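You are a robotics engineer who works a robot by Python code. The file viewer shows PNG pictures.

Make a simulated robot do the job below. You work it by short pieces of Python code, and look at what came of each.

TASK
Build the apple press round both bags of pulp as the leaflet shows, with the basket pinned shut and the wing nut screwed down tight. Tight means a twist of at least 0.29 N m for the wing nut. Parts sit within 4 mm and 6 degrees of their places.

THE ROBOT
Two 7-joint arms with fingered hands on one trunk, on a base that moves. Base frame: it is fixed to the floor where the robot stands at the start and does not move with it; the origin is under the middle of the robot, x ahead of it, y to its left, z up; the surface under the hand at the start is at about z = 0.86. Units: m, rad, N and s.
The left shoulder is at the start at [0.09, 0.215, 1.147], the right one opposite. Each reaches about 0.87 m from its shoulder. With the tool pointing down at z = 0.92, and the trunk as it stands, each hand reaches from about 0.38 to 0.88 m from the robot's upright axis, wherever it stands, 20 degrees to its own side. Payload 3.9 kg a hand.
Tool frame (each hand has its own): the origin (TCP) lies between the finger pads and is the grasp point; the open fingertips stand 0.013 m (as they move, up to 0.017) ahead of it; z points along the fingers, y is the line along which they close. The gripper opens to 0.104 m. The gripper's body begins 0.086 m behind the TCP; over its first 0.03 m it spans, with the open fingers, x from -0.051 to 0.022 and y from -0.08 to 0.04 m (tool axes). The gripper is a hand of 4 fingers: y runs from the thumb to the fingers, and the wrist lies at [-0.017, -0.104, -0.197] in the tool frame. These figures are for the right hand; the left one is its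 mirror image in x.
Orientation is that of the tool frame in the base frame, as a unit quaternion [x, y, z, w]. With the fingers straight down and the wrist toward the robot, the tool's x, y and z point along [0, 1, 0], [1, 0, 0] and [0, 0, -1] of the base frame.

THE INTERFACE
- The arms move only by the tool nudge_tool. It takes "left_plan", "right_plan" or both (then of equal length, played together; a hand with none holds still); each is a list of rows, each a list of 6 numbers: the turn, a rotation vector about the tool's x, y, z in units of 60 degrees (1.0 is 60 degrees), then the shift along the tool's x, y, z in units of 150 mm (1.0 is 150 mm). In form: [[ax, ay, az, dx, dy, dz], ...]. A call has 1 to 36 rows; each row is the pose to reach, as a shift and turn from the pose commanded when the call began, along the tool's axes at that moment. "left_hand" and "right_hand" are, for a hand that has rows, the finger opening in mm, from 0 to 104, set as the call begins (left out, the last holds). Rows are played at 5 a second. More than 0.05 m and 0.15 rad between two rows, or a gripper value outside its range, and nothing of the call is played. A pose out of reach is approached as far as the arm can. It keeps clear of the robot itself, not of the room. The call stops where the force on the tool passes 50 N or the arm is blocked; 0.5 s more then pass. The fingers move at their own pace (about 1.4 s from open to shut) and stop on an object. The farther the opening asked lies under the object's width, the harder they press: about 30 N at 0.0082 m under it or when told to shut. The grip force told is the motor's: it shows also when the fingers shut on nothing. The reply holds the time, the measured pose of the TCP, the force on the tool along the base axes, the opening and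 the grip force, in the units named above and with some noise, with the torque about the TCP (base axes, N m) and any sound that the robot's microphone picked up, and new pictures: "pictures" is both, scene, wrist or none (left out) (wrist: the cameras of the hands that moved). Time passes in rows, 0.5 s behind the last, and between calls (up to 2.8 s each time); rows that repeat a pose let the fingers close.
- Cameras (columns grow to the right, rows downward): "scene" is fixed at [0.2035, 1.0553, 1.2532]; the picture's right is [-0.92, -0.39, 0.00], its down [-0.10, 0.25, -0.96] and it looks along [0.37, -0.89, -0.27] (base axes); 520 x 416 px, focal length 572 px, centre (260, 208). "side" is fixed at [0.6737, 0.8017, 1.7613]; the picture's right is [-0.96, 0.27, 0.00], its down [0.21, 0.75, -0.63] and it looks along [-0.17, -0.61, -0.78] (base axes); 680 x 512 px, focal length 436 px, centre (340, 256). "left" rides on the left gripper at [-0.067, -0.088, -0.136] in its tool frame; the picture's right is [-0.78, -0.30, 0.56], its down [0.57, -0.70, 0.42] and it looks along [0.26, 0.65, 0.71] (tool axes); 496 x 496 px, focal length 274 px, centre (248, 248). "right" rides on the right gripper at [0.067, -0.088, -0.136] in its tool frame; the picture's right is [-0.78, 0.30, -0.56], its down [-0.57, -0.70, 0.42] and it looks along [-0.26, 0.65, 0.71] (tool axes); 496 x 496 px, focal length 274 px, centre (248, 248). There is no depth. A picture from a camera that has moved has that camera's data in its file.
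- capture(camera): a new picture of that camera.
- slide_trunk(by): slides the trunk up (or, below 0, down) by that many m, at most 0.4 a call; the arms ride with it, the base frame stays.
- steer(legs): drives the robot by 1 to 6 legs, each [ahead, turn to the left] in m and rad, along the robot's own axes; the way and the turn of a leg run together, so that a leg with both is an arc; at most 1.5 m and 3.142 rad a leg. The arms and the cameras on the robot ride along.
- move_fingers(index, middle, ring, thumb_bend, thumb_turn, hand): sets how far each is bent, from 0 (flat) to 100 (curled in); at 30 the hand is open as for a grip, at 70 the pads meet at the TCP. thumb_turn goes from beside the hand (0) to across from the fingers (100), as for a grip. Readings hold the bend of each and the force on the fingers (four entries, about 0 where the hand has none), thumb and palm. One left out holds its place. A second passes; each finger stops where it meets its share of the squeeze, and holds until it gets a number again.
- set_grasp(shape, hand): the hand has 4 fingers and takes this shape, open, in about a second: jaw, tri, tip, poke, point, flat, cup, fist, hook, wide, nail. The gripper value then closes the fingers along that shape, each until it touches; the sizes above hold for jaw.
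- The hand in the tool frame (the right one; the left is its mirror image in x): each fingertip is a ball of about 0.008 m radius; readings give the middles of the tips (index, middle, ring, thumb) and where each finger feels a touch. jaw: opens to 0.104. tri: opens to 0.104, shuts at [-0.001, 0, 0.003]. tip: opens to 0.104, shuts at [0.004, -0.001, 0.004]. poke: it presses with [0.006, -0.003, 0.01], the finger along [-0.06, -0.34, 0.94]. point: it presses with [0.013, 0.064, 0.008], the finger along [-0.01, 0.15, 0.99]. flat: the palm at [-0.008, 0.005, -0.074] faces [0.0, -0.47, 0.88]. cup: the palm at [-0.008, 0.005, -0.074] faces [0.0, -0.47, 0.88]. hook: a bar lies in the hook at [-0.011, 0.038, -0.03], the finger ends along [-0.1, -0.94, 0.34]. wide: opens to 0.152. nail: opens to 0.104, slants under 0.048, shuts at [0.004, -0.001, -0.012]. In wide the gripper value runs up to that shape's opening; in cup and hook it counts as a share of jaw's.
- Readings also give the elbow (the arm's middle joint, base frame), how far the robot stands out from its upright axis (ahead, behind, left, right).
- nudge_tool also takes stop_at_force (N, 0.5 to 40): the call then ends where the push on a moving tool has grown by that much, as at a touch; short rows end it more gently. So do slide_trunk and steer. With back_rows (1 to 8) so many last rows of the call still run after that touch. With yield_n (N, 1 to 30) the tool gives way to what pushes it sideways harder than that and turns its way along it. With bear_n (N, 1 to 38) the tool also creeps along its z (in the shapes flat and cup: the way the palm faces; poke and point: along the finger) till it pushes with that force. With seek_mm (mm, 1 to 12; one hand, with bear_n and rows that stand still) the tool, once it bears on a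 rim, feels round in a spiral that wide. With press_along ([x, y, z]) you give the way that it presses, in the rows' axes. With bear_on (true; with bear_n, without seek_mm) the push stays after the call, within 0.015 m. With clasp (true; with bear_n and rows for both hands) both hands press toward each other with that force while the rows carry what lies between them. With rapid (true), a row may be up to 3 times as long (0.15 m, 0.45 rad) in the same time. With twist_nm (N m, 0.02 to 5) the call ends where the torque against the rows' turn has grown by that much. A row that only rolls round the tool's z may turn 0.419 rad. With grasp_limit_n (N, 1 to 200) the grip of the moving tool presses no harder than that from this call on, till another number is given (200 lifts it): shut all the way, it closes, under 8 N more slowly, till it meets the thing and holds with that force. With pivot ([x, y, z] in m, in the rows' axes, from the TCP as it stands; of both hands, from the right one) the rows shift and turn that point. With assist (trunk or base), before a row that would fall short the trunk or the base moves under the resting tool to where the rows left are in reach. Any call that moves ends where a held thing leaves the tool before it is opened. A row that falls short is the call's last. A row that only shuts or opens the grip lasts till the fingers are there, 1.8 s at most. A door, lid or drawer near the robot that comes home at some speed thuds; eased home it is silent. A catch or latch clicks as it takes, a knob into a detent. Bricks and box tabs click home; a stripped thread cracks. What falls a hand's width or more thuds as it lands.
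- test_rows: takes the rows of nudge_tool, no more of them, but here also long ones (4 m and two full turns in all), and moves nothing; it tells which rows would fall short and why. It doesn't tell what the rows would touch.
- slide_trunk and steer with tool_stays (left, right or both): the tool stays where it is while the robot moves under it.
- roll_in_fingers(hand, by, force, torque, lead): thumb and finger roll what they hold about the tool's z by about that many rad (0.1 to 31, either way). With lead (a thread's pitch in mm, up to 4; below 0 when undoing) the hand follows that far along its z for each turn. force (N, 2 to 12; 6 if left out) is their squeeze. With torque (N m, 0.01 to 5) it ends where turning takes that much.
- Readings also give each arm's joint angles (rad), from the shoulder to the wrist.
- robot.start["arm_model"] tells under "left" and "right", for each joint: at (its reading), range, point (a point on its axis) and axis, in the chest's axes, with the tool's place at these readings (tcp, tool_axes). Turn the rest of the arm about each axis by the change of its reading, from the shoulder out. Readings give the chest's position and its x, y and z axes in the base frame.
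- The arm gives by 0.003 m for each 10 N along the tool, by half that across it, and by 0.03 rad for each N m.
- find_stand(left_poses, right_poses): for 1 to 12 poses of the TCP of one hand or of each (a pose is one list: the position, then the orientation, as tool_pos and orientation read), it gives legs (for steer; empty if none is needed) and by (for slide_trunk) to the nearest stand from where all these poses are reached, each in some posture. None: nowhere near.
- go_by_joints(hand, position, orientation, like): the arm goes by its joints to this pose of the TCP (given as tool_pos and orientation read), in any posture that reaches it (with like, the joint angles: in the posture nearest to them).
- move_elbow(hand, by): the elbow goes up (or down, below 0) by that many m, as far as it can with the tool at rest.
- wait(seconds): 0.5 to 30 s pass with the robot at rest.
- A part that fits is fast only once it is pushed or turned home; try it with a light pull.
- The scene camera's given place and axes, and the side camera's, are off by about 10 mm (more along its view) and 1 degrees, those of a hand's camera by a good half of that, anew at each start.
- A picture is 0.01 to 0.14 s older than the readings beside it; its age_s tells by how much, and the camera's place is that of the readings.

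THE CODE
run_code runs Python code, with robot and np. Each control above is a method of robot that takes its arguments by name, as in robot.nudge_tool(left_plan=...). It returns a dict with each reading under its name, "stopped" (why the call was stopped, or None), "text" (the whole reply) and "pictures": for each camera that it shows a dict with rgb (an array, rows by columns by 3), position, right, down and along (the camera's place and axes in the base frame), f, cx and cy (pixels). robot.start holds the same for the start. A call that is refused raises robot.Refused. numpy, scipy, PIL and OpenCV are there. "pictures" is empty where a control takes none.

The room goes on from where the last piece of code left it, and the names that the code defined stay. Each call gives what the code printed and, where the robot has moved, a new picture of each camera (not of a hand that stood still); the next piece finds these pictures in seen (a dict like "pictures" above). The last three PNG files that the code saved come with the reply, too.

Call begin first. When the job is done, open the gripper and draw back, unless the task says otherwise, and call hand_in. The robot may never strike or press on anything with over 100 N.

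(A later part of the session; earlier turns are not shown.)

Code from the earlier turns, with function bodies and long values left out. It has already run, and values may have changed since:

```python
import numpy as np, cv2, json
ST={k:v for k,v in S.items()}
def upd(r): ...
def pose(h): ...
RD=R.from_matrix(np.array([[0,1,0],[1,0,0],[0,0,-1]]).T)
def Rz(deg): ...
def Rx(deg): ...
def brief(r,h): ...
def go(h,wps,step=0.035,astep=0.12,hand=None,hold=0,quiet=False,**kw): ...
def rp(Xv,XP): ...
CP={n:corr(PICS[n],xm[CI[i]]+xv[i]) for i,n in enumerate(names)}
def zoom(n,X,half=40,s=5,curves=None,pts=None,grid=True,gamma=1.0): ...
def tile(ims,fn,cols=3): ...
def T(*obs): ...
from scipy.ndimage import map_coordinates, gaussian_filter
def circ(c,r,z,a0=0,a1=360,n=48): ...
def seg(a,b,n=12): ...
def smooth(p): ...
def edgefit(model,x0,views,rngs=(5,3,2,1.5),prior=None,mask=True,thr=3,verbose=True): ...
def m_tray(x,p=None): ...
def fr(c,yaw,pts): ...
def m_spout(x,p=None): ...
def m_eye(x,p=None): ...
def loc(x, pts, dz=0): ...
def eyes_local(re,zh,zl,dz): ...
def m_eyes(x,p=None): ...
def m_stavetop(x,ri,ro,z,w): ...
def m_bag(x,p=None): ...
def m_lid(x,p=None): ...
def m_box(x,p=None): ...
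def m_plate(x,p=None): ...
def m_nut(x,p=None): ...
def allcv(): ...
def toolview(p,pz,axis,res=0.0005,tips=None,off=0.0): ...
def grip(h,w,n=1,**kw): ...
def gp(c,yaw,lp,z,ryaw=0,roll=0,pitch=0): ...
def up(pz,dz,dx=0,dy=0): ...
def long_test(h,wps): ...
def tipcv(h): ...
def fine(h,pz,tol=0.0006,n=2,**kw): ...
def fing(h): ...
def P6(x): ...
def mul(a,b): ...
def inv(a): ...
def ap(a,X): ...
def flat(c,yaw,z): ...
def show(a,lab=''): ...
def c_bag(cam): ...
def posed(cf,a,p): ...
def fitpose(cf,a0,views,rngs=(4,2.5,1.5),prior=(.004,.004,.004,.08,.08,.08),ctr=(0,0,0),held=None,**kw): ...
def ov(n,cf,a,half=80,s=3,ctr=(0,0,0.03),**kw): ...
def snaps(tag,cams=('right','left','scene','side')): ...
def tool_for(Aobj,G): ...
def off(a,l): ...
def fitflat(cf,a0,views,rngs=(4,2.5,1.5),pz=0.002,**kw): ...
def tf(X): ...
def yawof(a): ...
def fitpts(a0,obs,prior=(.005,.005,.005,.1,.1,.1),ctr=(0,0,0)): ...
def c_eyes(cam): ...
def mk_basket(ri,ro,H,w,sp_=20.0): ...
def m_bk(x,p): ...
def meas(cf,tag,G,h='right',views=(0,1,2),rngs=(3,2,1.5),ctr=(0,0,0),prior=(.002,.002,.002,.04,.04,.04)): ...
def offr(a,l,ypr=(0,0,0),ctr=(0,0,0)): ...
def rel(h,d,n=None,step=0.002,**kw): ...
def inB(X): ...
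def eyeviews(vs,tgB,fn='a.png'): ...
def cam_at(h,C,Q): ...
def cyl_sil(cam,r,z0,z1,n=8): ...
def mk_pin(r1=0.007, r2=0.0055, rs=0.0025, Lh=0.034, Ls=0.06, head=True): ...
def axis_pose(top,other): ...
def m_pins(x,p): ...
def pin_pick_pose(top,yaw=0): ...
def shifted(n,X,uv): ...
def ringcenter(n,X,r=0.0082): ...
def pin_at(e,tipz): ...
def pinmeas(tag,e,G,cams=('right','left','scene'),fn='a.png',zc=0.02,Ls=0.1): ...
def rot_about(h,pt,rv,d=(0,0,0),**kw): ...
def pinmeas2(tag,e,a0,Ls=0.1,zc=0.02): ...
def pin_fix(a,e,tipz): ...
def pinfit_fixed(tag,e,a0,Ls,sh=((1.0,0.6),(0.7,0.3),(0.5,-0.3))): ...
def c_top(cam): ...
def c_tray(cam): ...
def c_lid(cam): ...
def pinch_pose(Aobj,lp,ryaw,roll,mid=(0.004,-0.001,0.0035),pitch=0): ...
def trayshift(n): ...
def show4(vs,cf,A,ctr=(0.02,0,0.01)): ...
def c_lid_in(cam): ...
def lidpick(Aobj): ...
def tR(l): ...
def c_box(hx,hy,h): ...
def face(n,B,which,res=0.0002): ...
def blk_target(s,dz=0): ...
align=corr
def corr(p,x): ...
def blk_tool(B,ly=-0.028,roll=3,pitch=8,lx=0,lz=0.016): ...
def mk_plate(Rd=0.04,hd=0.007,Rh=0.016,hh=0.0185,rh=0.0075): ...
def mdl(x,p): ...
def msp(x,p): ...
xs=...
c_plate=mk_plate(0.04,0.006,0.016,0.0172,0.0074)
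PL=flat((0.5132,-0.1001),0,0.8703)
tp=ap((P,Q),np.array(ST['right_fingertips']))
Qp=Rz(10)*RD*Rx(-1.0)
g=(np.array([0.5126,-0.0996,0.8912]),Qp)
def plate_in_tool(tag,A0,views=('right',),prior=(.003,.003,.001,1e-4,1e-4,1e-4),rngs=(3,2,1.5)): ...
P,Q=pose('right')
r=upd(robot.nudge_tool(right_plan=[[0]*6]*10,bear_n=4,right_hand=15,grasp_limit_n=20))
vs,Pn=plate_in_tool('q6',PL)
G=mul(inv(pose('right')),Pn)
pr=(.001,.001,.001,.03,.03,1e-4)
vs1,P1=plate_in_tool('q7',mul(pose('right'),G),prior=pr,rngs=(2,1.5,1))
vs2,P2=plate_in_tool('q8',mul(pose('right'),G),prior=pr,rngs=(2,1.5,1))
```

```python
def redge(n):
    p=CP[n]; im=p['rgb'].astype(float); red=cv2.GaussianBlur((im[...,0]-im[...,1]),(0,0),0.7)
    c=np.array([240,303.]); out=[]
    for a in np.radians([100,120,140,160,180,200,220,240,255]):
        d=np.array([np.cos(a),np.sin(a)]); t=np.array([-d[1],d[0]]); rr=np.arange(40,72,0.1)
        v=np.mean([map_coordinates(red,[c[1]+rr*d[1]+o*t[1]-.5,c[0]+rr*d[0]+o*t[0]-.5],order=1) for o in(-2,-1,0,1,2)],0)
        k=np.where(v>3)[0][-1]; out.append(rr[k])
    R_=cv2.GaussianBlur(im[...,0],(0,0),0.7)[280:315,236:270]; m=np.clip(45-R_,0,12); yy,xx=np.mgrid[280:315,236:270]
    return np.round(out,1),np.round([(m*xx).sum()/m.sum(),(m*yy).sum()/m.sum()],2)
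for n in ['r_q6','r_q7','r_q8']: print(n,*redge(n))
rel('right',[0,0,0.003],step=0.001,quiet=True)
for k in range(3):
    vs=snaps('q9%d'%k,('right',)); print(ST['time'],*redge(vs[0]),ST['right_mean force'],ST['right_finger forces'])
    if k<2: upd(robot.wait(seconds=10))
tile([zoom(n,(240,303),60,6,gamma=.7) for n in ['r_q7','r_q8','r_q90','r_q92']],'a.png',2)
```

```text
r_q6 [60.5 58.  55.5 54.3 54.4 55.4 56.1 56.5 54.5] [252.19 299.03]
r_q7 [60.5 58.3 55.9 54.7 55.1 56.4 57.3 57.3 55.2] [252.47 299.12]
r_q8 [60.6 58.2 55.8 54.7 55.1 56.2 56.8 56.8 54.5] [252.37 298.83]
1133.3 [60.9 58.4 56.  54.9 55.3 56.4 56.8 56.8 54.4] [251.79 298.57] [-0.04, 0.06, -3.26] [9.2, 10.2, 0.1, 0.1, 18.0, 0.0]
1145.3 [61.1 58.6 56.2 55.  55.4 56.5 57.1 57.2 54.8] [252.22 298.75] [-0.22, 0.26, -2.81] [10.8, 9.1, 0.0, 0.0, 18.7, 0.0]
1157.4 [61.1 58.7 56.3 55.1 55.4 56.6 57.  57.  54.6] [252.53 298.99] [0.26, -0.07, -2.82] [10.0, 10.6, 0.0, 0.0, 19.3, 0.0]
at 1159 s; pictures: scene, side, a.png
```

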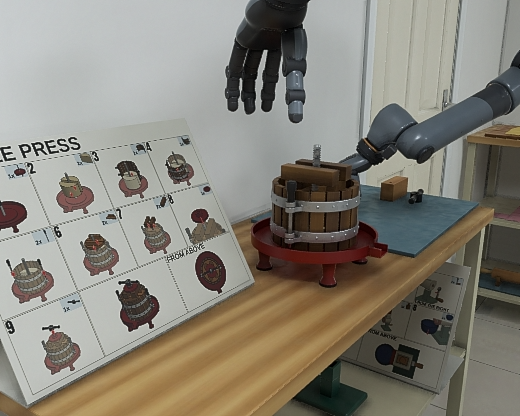

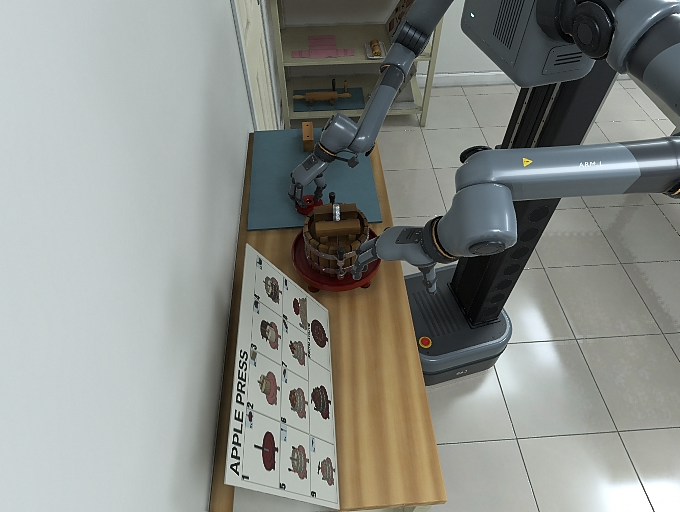

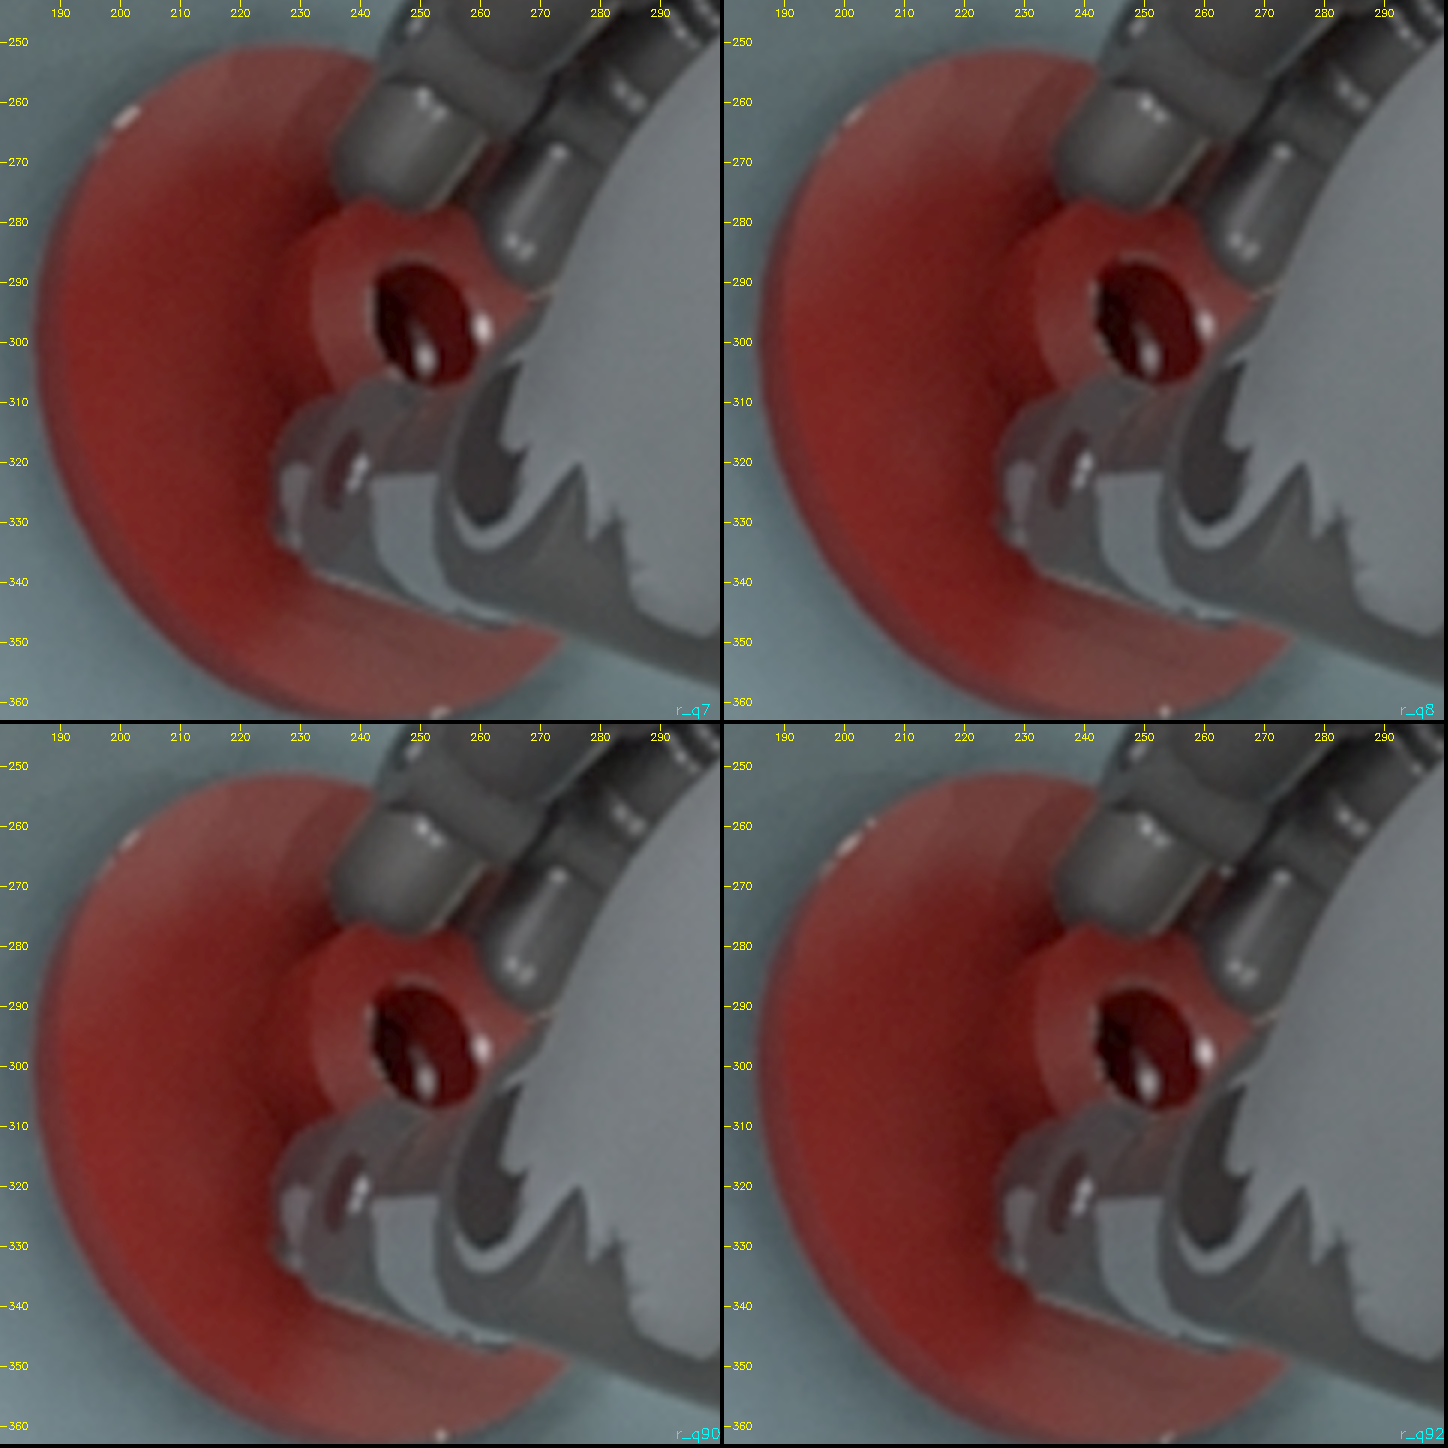

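```python
def c_plate2(cam,Rd=0.04,hd=0.006,Rh=0.016,hh=0.0172,rh=0.0075):
    a=np.degrees(np.arctan2(cam[1],cam[0])); d=np.hypot(cam[0],cam[1]); bd=np.degrees(np.arccos(min(Rd/d,0.999))); bh=np.degrees(np.arccos(min(Rh/d,0.999)))
    return [circ((0,0),Rd,hd,a+bd+5,a+360-bd-5,40), circ((0,0),Rd,0,a-bd+5,a+bd-5,30), circ((0,0),Rh,hh,a-bh,a+bh,16), circ((0,0),rh,hh,n=24)]
Gp=(np.array([-0.0022,-0.0005,0.019]),G[1])
SP=np.array([0.4929,0.1228]); 
P,Q=pose('right')
A=mul((P,Q),Gp)
tP=(np.array([SP[0],SP[1],1.0787+0.012]),Rz(yawof(A[1]) if False else 0))
hov=tool_for(tP,Gp); show(hov)
w0=(P+[0,0,0.05],Q); w1=(np.array([0.505,-0.075,hov[0][2]+0.005]),Q)
long_test('right',[w0,w1,hov,up(hov,-0.048)])
go('right',[w0,w1],step=0.012); fing('right')
go('right',[up(hov,0.004),hov],step=0.012); fing('right')
vs=snaps('q10'); print(redge(vs[0]))
A0=mul(pose('right'),Gp)
A=fitpose(c_plate2,A0,vs[:3],rngs=(3,2,1.5),prior=(.002,.002,.002,.03,.03,1e-4),mask=False); show(A0); show(A)
def ovs(n,A,half,s): return zoom(n,ap(A,np.array([0,0,0.005])),half,s,curves=[c for c in posed(c_plate2,A,CP[n])+msp(xs,CP[n]) if c is not None],gamma=.7)
tile([ovs(vs[0],A,72,5),ovs(vs[1],A,45,8),ovs(vs[2],A,36,10),ovs(vs[3],A,36,10)],'a.png',2)
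```

```text
[0.4928 0.1249 1.1097] ypr [ 99.8  -0.4 179.2]
6 every row is in reach
right t=1165.5 pos [ 0.5039 -0.0752  1.1153] ypr [ 9.8 -0.8  0.4] F [0.6, -1.1, -1.8] T [0.04, 0.0, -0.04] w 0.021 g 19.9 stopped: None
   > right joints allow a turn about the tool's z of: [1.222, -4.189]
  w 0.021 g 19.9 ff [9.9, 10.9, 0.0, 0.1, 18.8, 0.1] tips [[0.0082, 0.0186, 0.0038], [-0.0108, 0.0188, 0.0038], [-0.0299, -0.0039, -0.0643], [-0.0008, -0.0209, 0.0023]] F [0.6, -1.1, -1.8] T [0.04, 0.0, -0.04]
right t=1170.1 pos [0.4934 0.1262 1.1099] ypr [ 9.8 -0.8  0.4] F [0.0, 0.3, -2.3] T [0.03, 0.01, 0.02] w 0.021 g 19.9 stopped: None
   > right joints allow a turn about the tool's z of: [0.698, -2.967]
  w 0.021 g 19.9 ff [10.0, 10.9, 0.0, 0.0, 18.8, 0.0] tips [[0.0082, 0.0186, 0.0038], [-0.0108, 0.0188, 0.0038], [-0.0299, -0.0039, -0.0643], [-0.0008, -0.0209, 0.0023]] F [0.0, 0.3, -2.3] T [0.03, 0.01, 0.02]
(array([71.9, 71.9, 71.9, 71.9, 71.9, 71.9, 71.9, 71.9, 71.9]), array([248.6, 292.4]))
fit [ 0.0007  0.0011 -0.001   0.0416  0.027  -0.    ] n 301 med 0.29
 [0.4936 0.1242 1.0909] ypr [ 0. -0.  0.]
 [0.4943 0.1254 1.0899] ypr [0.  1.5 2.4]
at 1174 s; pictures: scene, right, side, a.png
```

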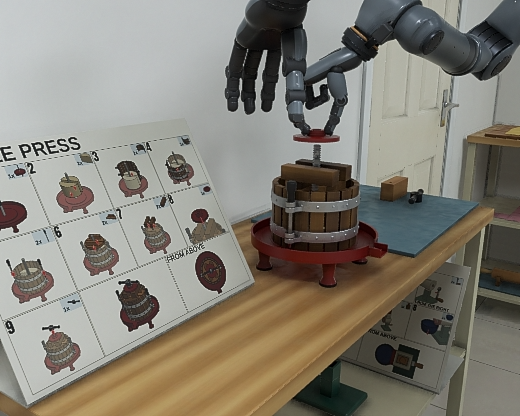

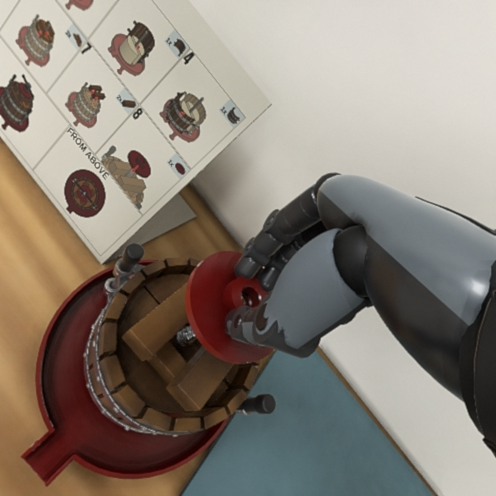

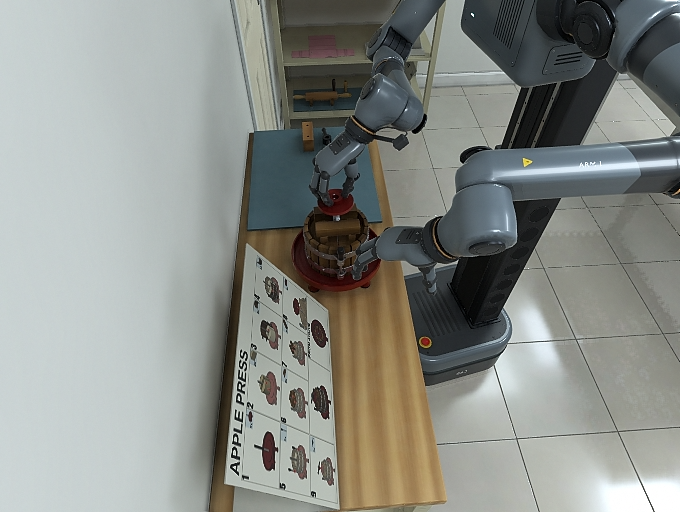

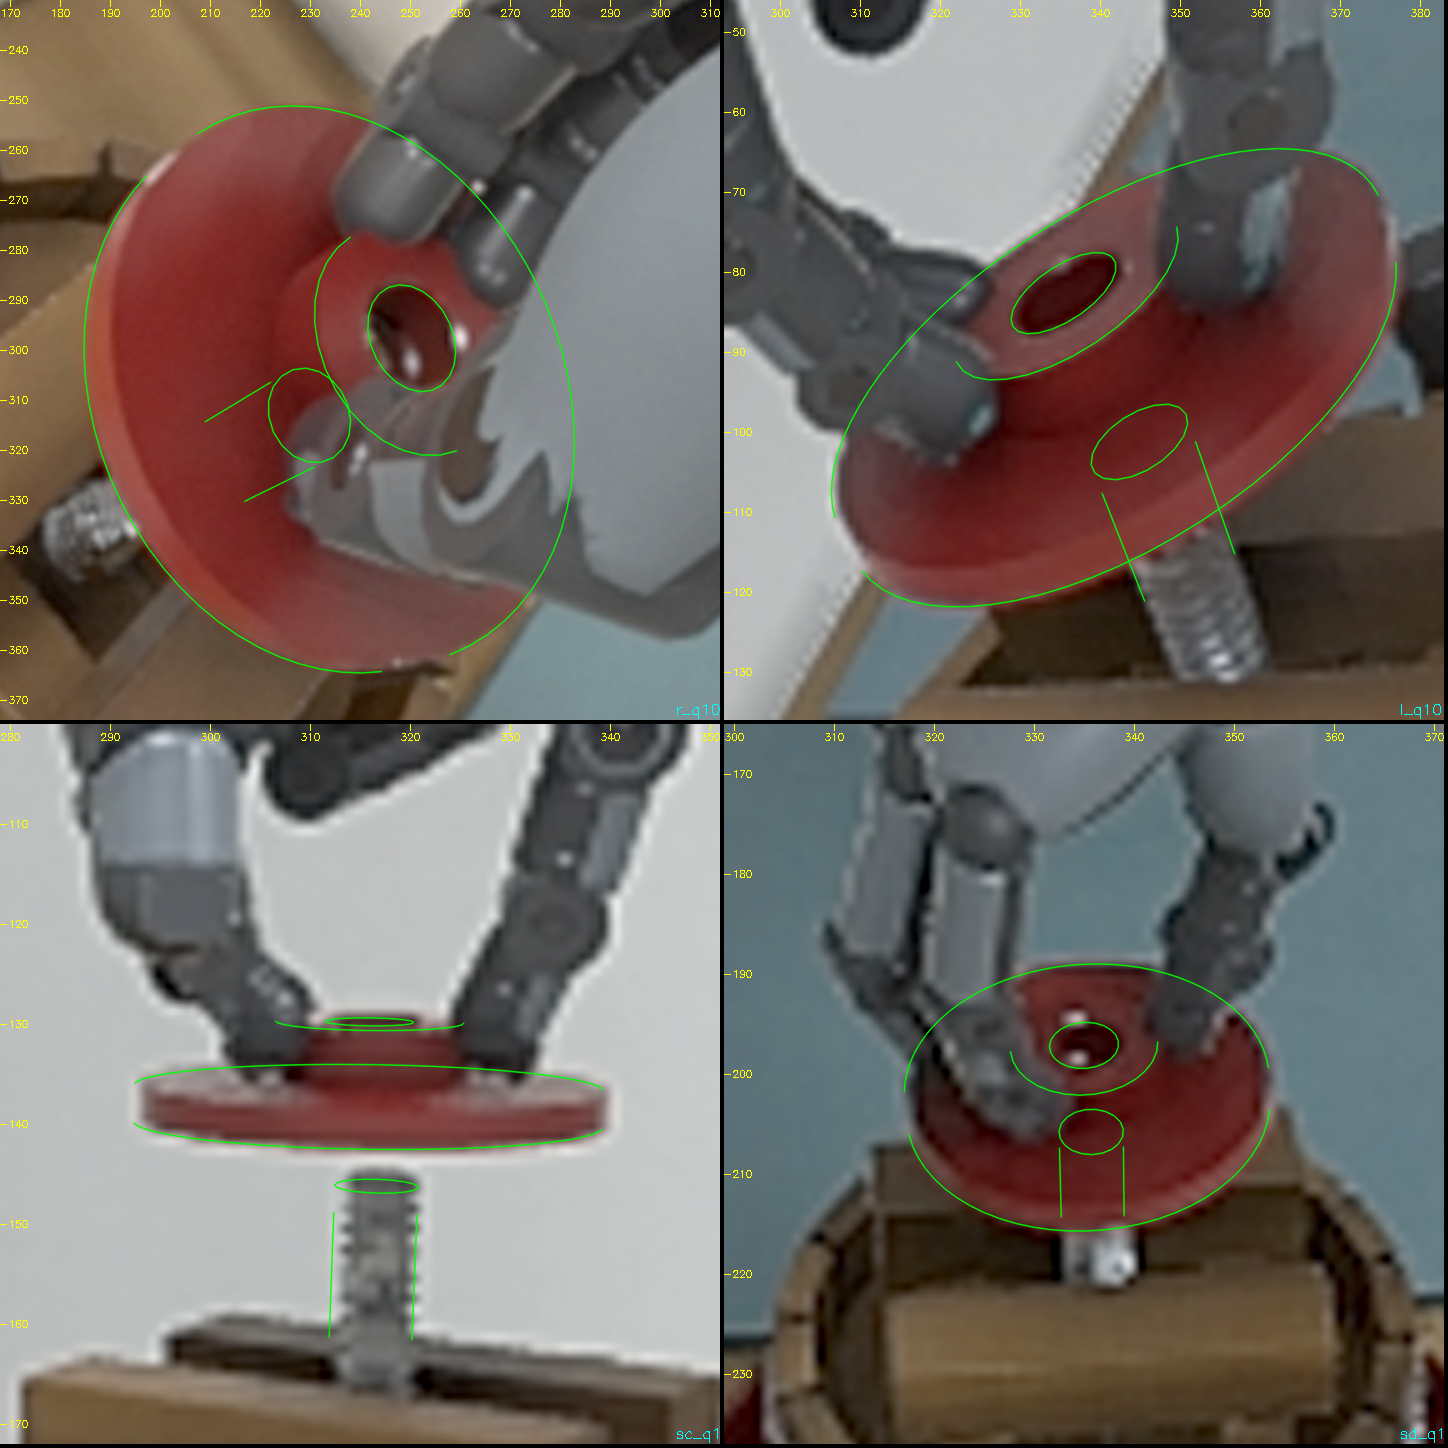

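```python
def spfit(vs):
    def m(x,p):
        a=flat(x[:2],0,0)
        if p is CP[vs[0]]: z=(1.003,1.02)
        elif p is CP[vs[1]]: z=(1.030,1.052)
        else: z=(1.056,1.073)
        return posed(lambda cam:cyl_sil(cam,0.0068,z[0],z[1],14),a,p)
    x=edgefit(m,[0.4926,0.1228],vs[:3],rngs=(2.5,1.5),prior=[.002,.002],mask=False); return x,m
xs2,m2=spfit(vs)
xs3=edgefit(lambda x,p:posed(lambda cam:cyl_sil(cam,0.0068,1.052,1.074,12)+[circ((0,0),0.0066,1.0785,n=20)],flat(x[:2],0,0),p),[0.4926,0.1228],['l_n16','sc_n16','l_n10','sc_n10','l_m2','sc_m2','sd_m2','sd_n16'],rngs=(2.5,1.5),prior=[.002,.002])
SP=(xs2+xs3)/2; print(SP)
Gp=mul(inv(pose('right')),A)
align(A,(np.array([SP[0],SP[1],1.0795+0.003]),Rz(0)),step=0.002,stop_at_force=3)
vs=snaps('q11')
A=fitpose(c_plate2,mul(pose('right'),Gp),vs[:3],rngs=(2.5,1.5),prior=(.002,.002,.002,.03,.03,1e-4),mask=False); show(A); print(A[0][:2]-SP)
xs=np.r_[SP,0.0068,1.0787,0.006]
tile([ovs(vs[0],A,72,5),ovs(vs[1],A,45,8),ovs(vs[2],A,36,10),ovs(vs[3],A,36,10)],'a.png',2)
```

```text
fit [0.4922 0.1238] n 86 med 0.25
fit [0.4924 0.1236] n 340 med 0.26
[0.4923 0.1237]
right t=1177.6 pos [0.4911 0.1262 1.1026] ypr [ 9.9 -1.9 -2.4] F [-0.8, -0.4, -2.5] T [-0.02, -0.05, 0.0] w 0.0215 g 20.3 stopped: None
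   > right joints allow a turn about the tool's z of: [0.698, -2.967]
fit [-0.0009 -0.0017  0.0001 -0.0024  0.      0.    ] n 289 med 0.24
 [0.492  0.1229 1.0827] ypr [ 0.1  0.  -0.4]
[-0.0003 -0.0008]
at 1182 s; pictures: scene, right, side, a.png
```

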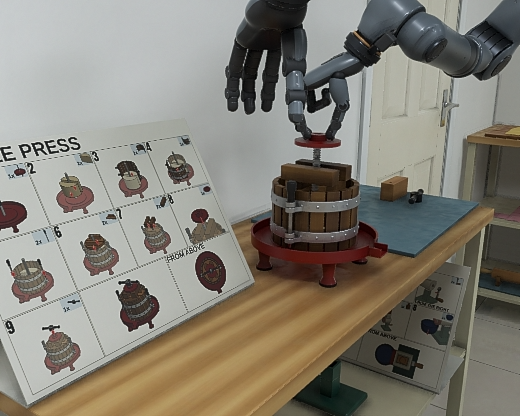

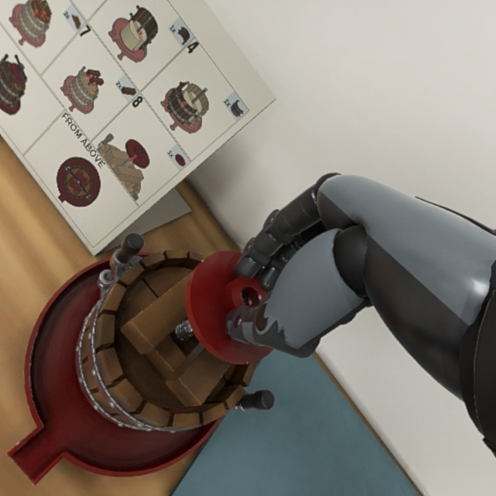

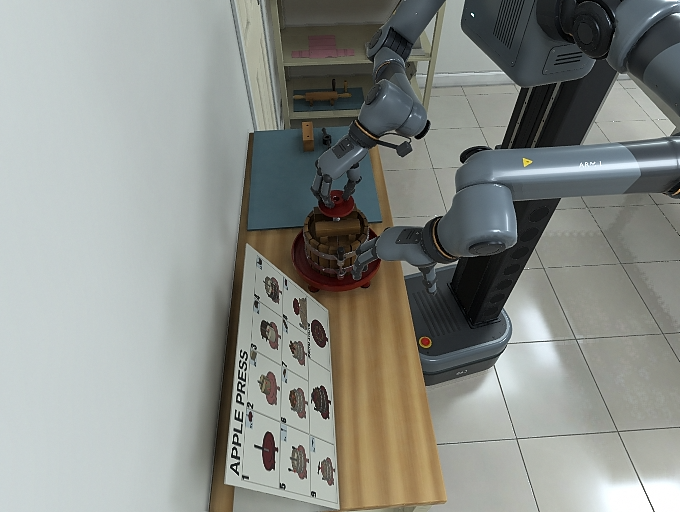

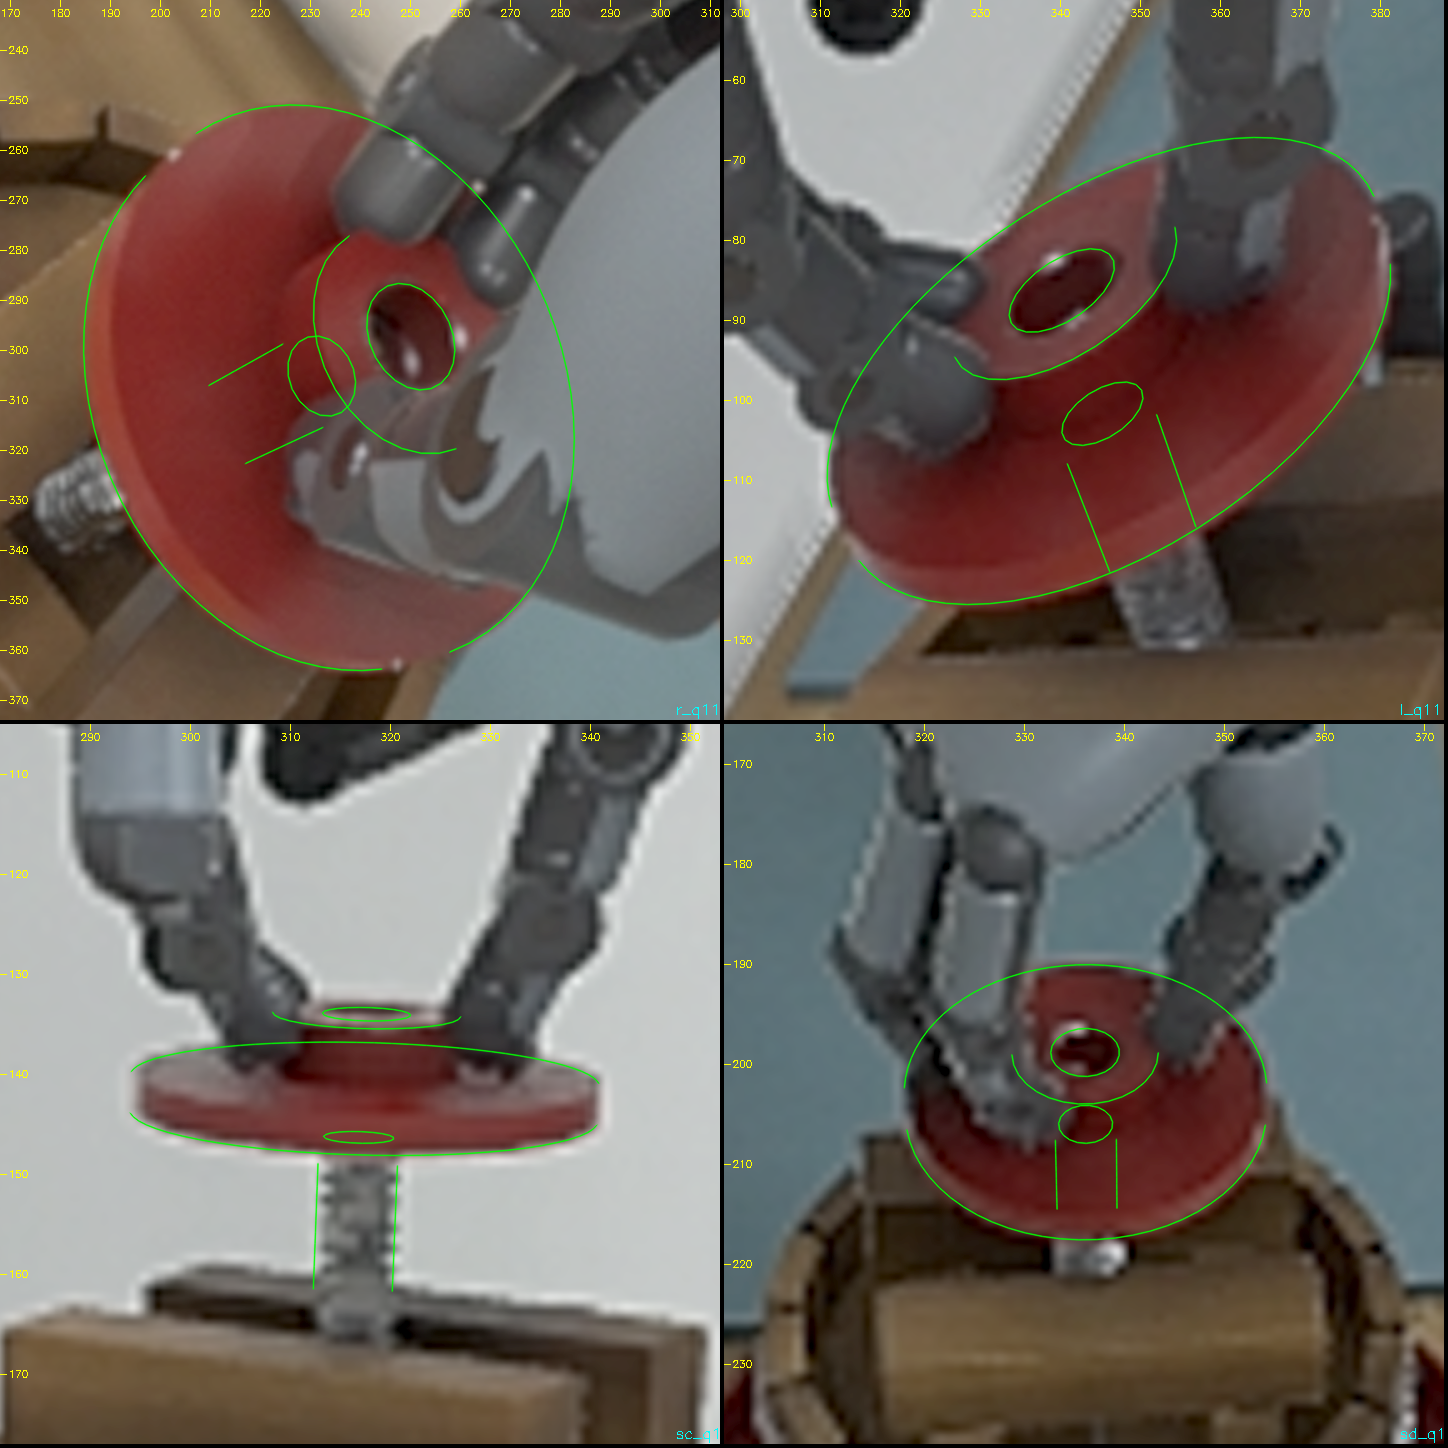

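```python
rel('right',[0.0003,0.0007,0],n=2,quiet=True)
r=rel('right',[0,0,-0.014],step=0.001,stop_at_force=3.5); fing('right')
vs=snaps('q12'); print(ST['right_mean force'])
A=fitpose(c_plate2,mul(pose('right'),Gp),vs[:3],rngs=(2.5,1.5),prior=(.002,.002,.002,.03,.03,1e-4),mask=False); show(A); print(A[0][:2]-SP)
tile([ovs(vs[0],A,72,5),ovs(vs[1],A,45,8),ovs(vs[2],A,36,10),ovs(vs[3],A,36,10)],'a.png',2)
```

```text
right t=1188.0 pos [0.4919 0.1265 1.0874] ypr [ 9.9 -1.9 -2.4] F [0.0, -1.0, -2.3] T [0.01, -0.01, -0.02] w 0.0213 g 19.6 stopped: None
   > right joints allow a turn about the tool's z of: [0.698, -2.793]
  w 0.0213 g 19.6 ff [8.6, 11.2, 0.1, 0.0, 17.8, 0.0] tips [[0.0082, 0.0186, 0.0038], [-0.0108, 0.0188, 0.0038], [-0.0299, -0.0039, -0.0643], [-0.0008, -0.0209, 0.0023]] F [0.0, -1.0, -2.3] T [0.01, -0.01, -0.02]
[0.07, -0.18, -2.8]
fit [-0.0011 -0.0008  0.0016 -0.0147  0.0018 -0.    ] n 307 med 0.33
 [0.4927 0.1241 1.0689] ypr [ 0.1  0.1 -1.1]
[0.0004 0.0004]
at 1192 s; pictures: scene, right, side, a.png
```

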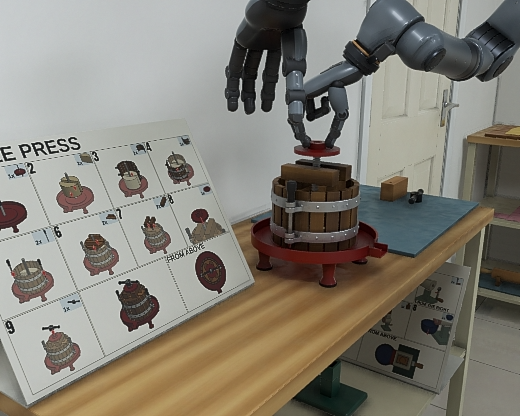

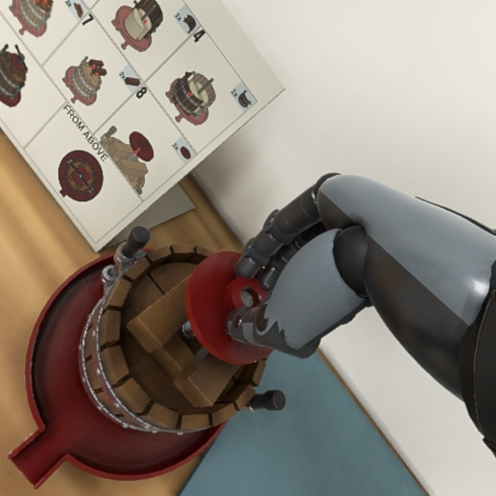

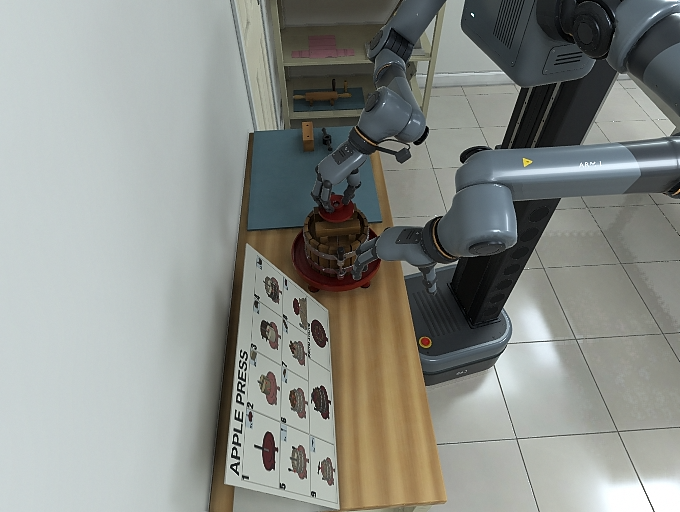

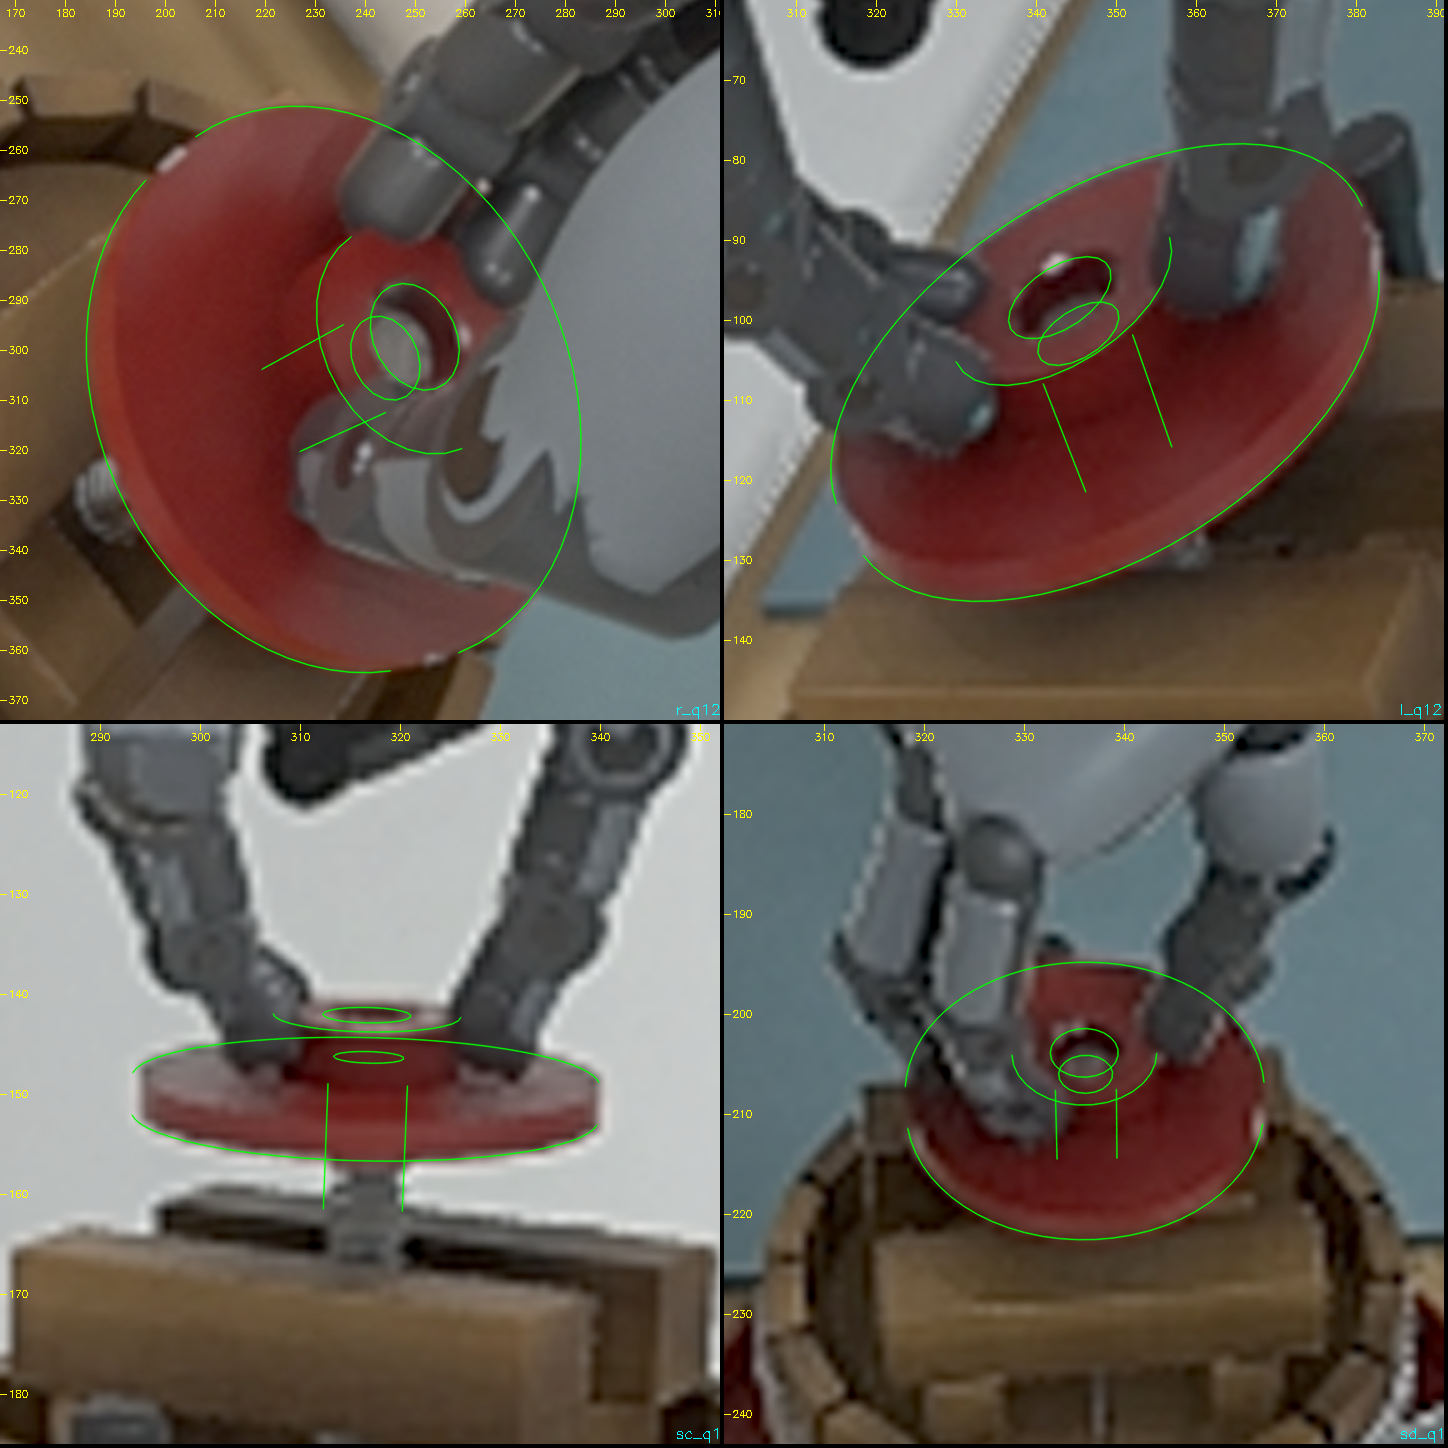

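```python
r=rel('right',[0,0,-0.018],step=0.0015,stop_at_force=3.5); fing('right')
if not r['stopped']:
    r=rel('right',[0,0,-0.009],step=0.0007,stop_at_force=4.0); fing('right')
vs=snaps('q13'); print(ST['right_mean force'])
A=fitpose(c_plate2,mul(pose('right'),Gp),vs[:3],rngs=(2.5,1.5),prior=(.002,.002,.002,.03,.03,1e-4),mask=False); show(A); print(A[0][:2]-SP)
tile([ovs(vs[0],A,72,5),ovs(vs[1],A,45,8),ovs(vs[2],A,36,10),ovs(vs[3],A,36,10)],'a.png',2)
```

```text
right t=1197.3 pos [0.4912 0.1256 1.0704] ypr [ 9.9 -1.9 -2.4] F [-0.1, 0.1, -2.7] T [0.02, -0.02, 0.05] w 0.0213 g 20.1 stopped: None
   > right joints allow a turn about the tool's z of: [0.698, -2.793]
  w 0.0213 g 20.1 ff [9.5, 11.7, 0.0, 0.0, 19.0, 0.0] tips [[0.0075, 0.0172, 0.0043], [-0.0108, 0.0188, 0.0038], [-0.0299, -0.0039, -0.0643], [-0.0008, -0.0209, 0.0023]] F [-0.1, 0.1, -2.7] T [0.02, -0.02, 0.05]
right t=1200.5 pos [0.4925 0.126  1.0655] ypr [ 9.9 -1.7 -2.5] F [-0.5, -1.3, -1.6] T [-0.01, 0.04, 0.03] w 0.0222 g 19.6 stopped: stopped in row 11 (right hand): the force on the tool changed by as much as was asked; the commanded pose now lies on the row's line, as far along as the tool got
   > right joints allow a turn about the tool's z of: [0.698, -2.618]
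   > stopped in row 11 (right hand): the force on the tool changed by as much as was asked; the commanded pose now lies on the row's line, as far along as the tool got
  w 0.0222 g 19.6 ff [9.3, 11.2, 0.0, 0.0, 18.5, 0.0] tips [[0.0085, 0.0179, 0.0042], [-0.0108, 0.0188, 0.0038], [-0.0299, -0.0039, -0.0643], [-0.0008, -0.0209, 0.0023]] F [-0.5, -1.3, -1.6] T [-0.01, 0.04, 0.03]
[-0.18, -0.05, -2.11]
fit [-0.0021  0.0009  0.001   0.0005 -0.0067  0.    ] n 294 med 0.26
 [0.4917 0.1248 1.0466] ypr [-0.  -0.3 -0.3]
[-0.0005  0.0011]
at 1205 s; pictures: scene, right, side, a.png
```

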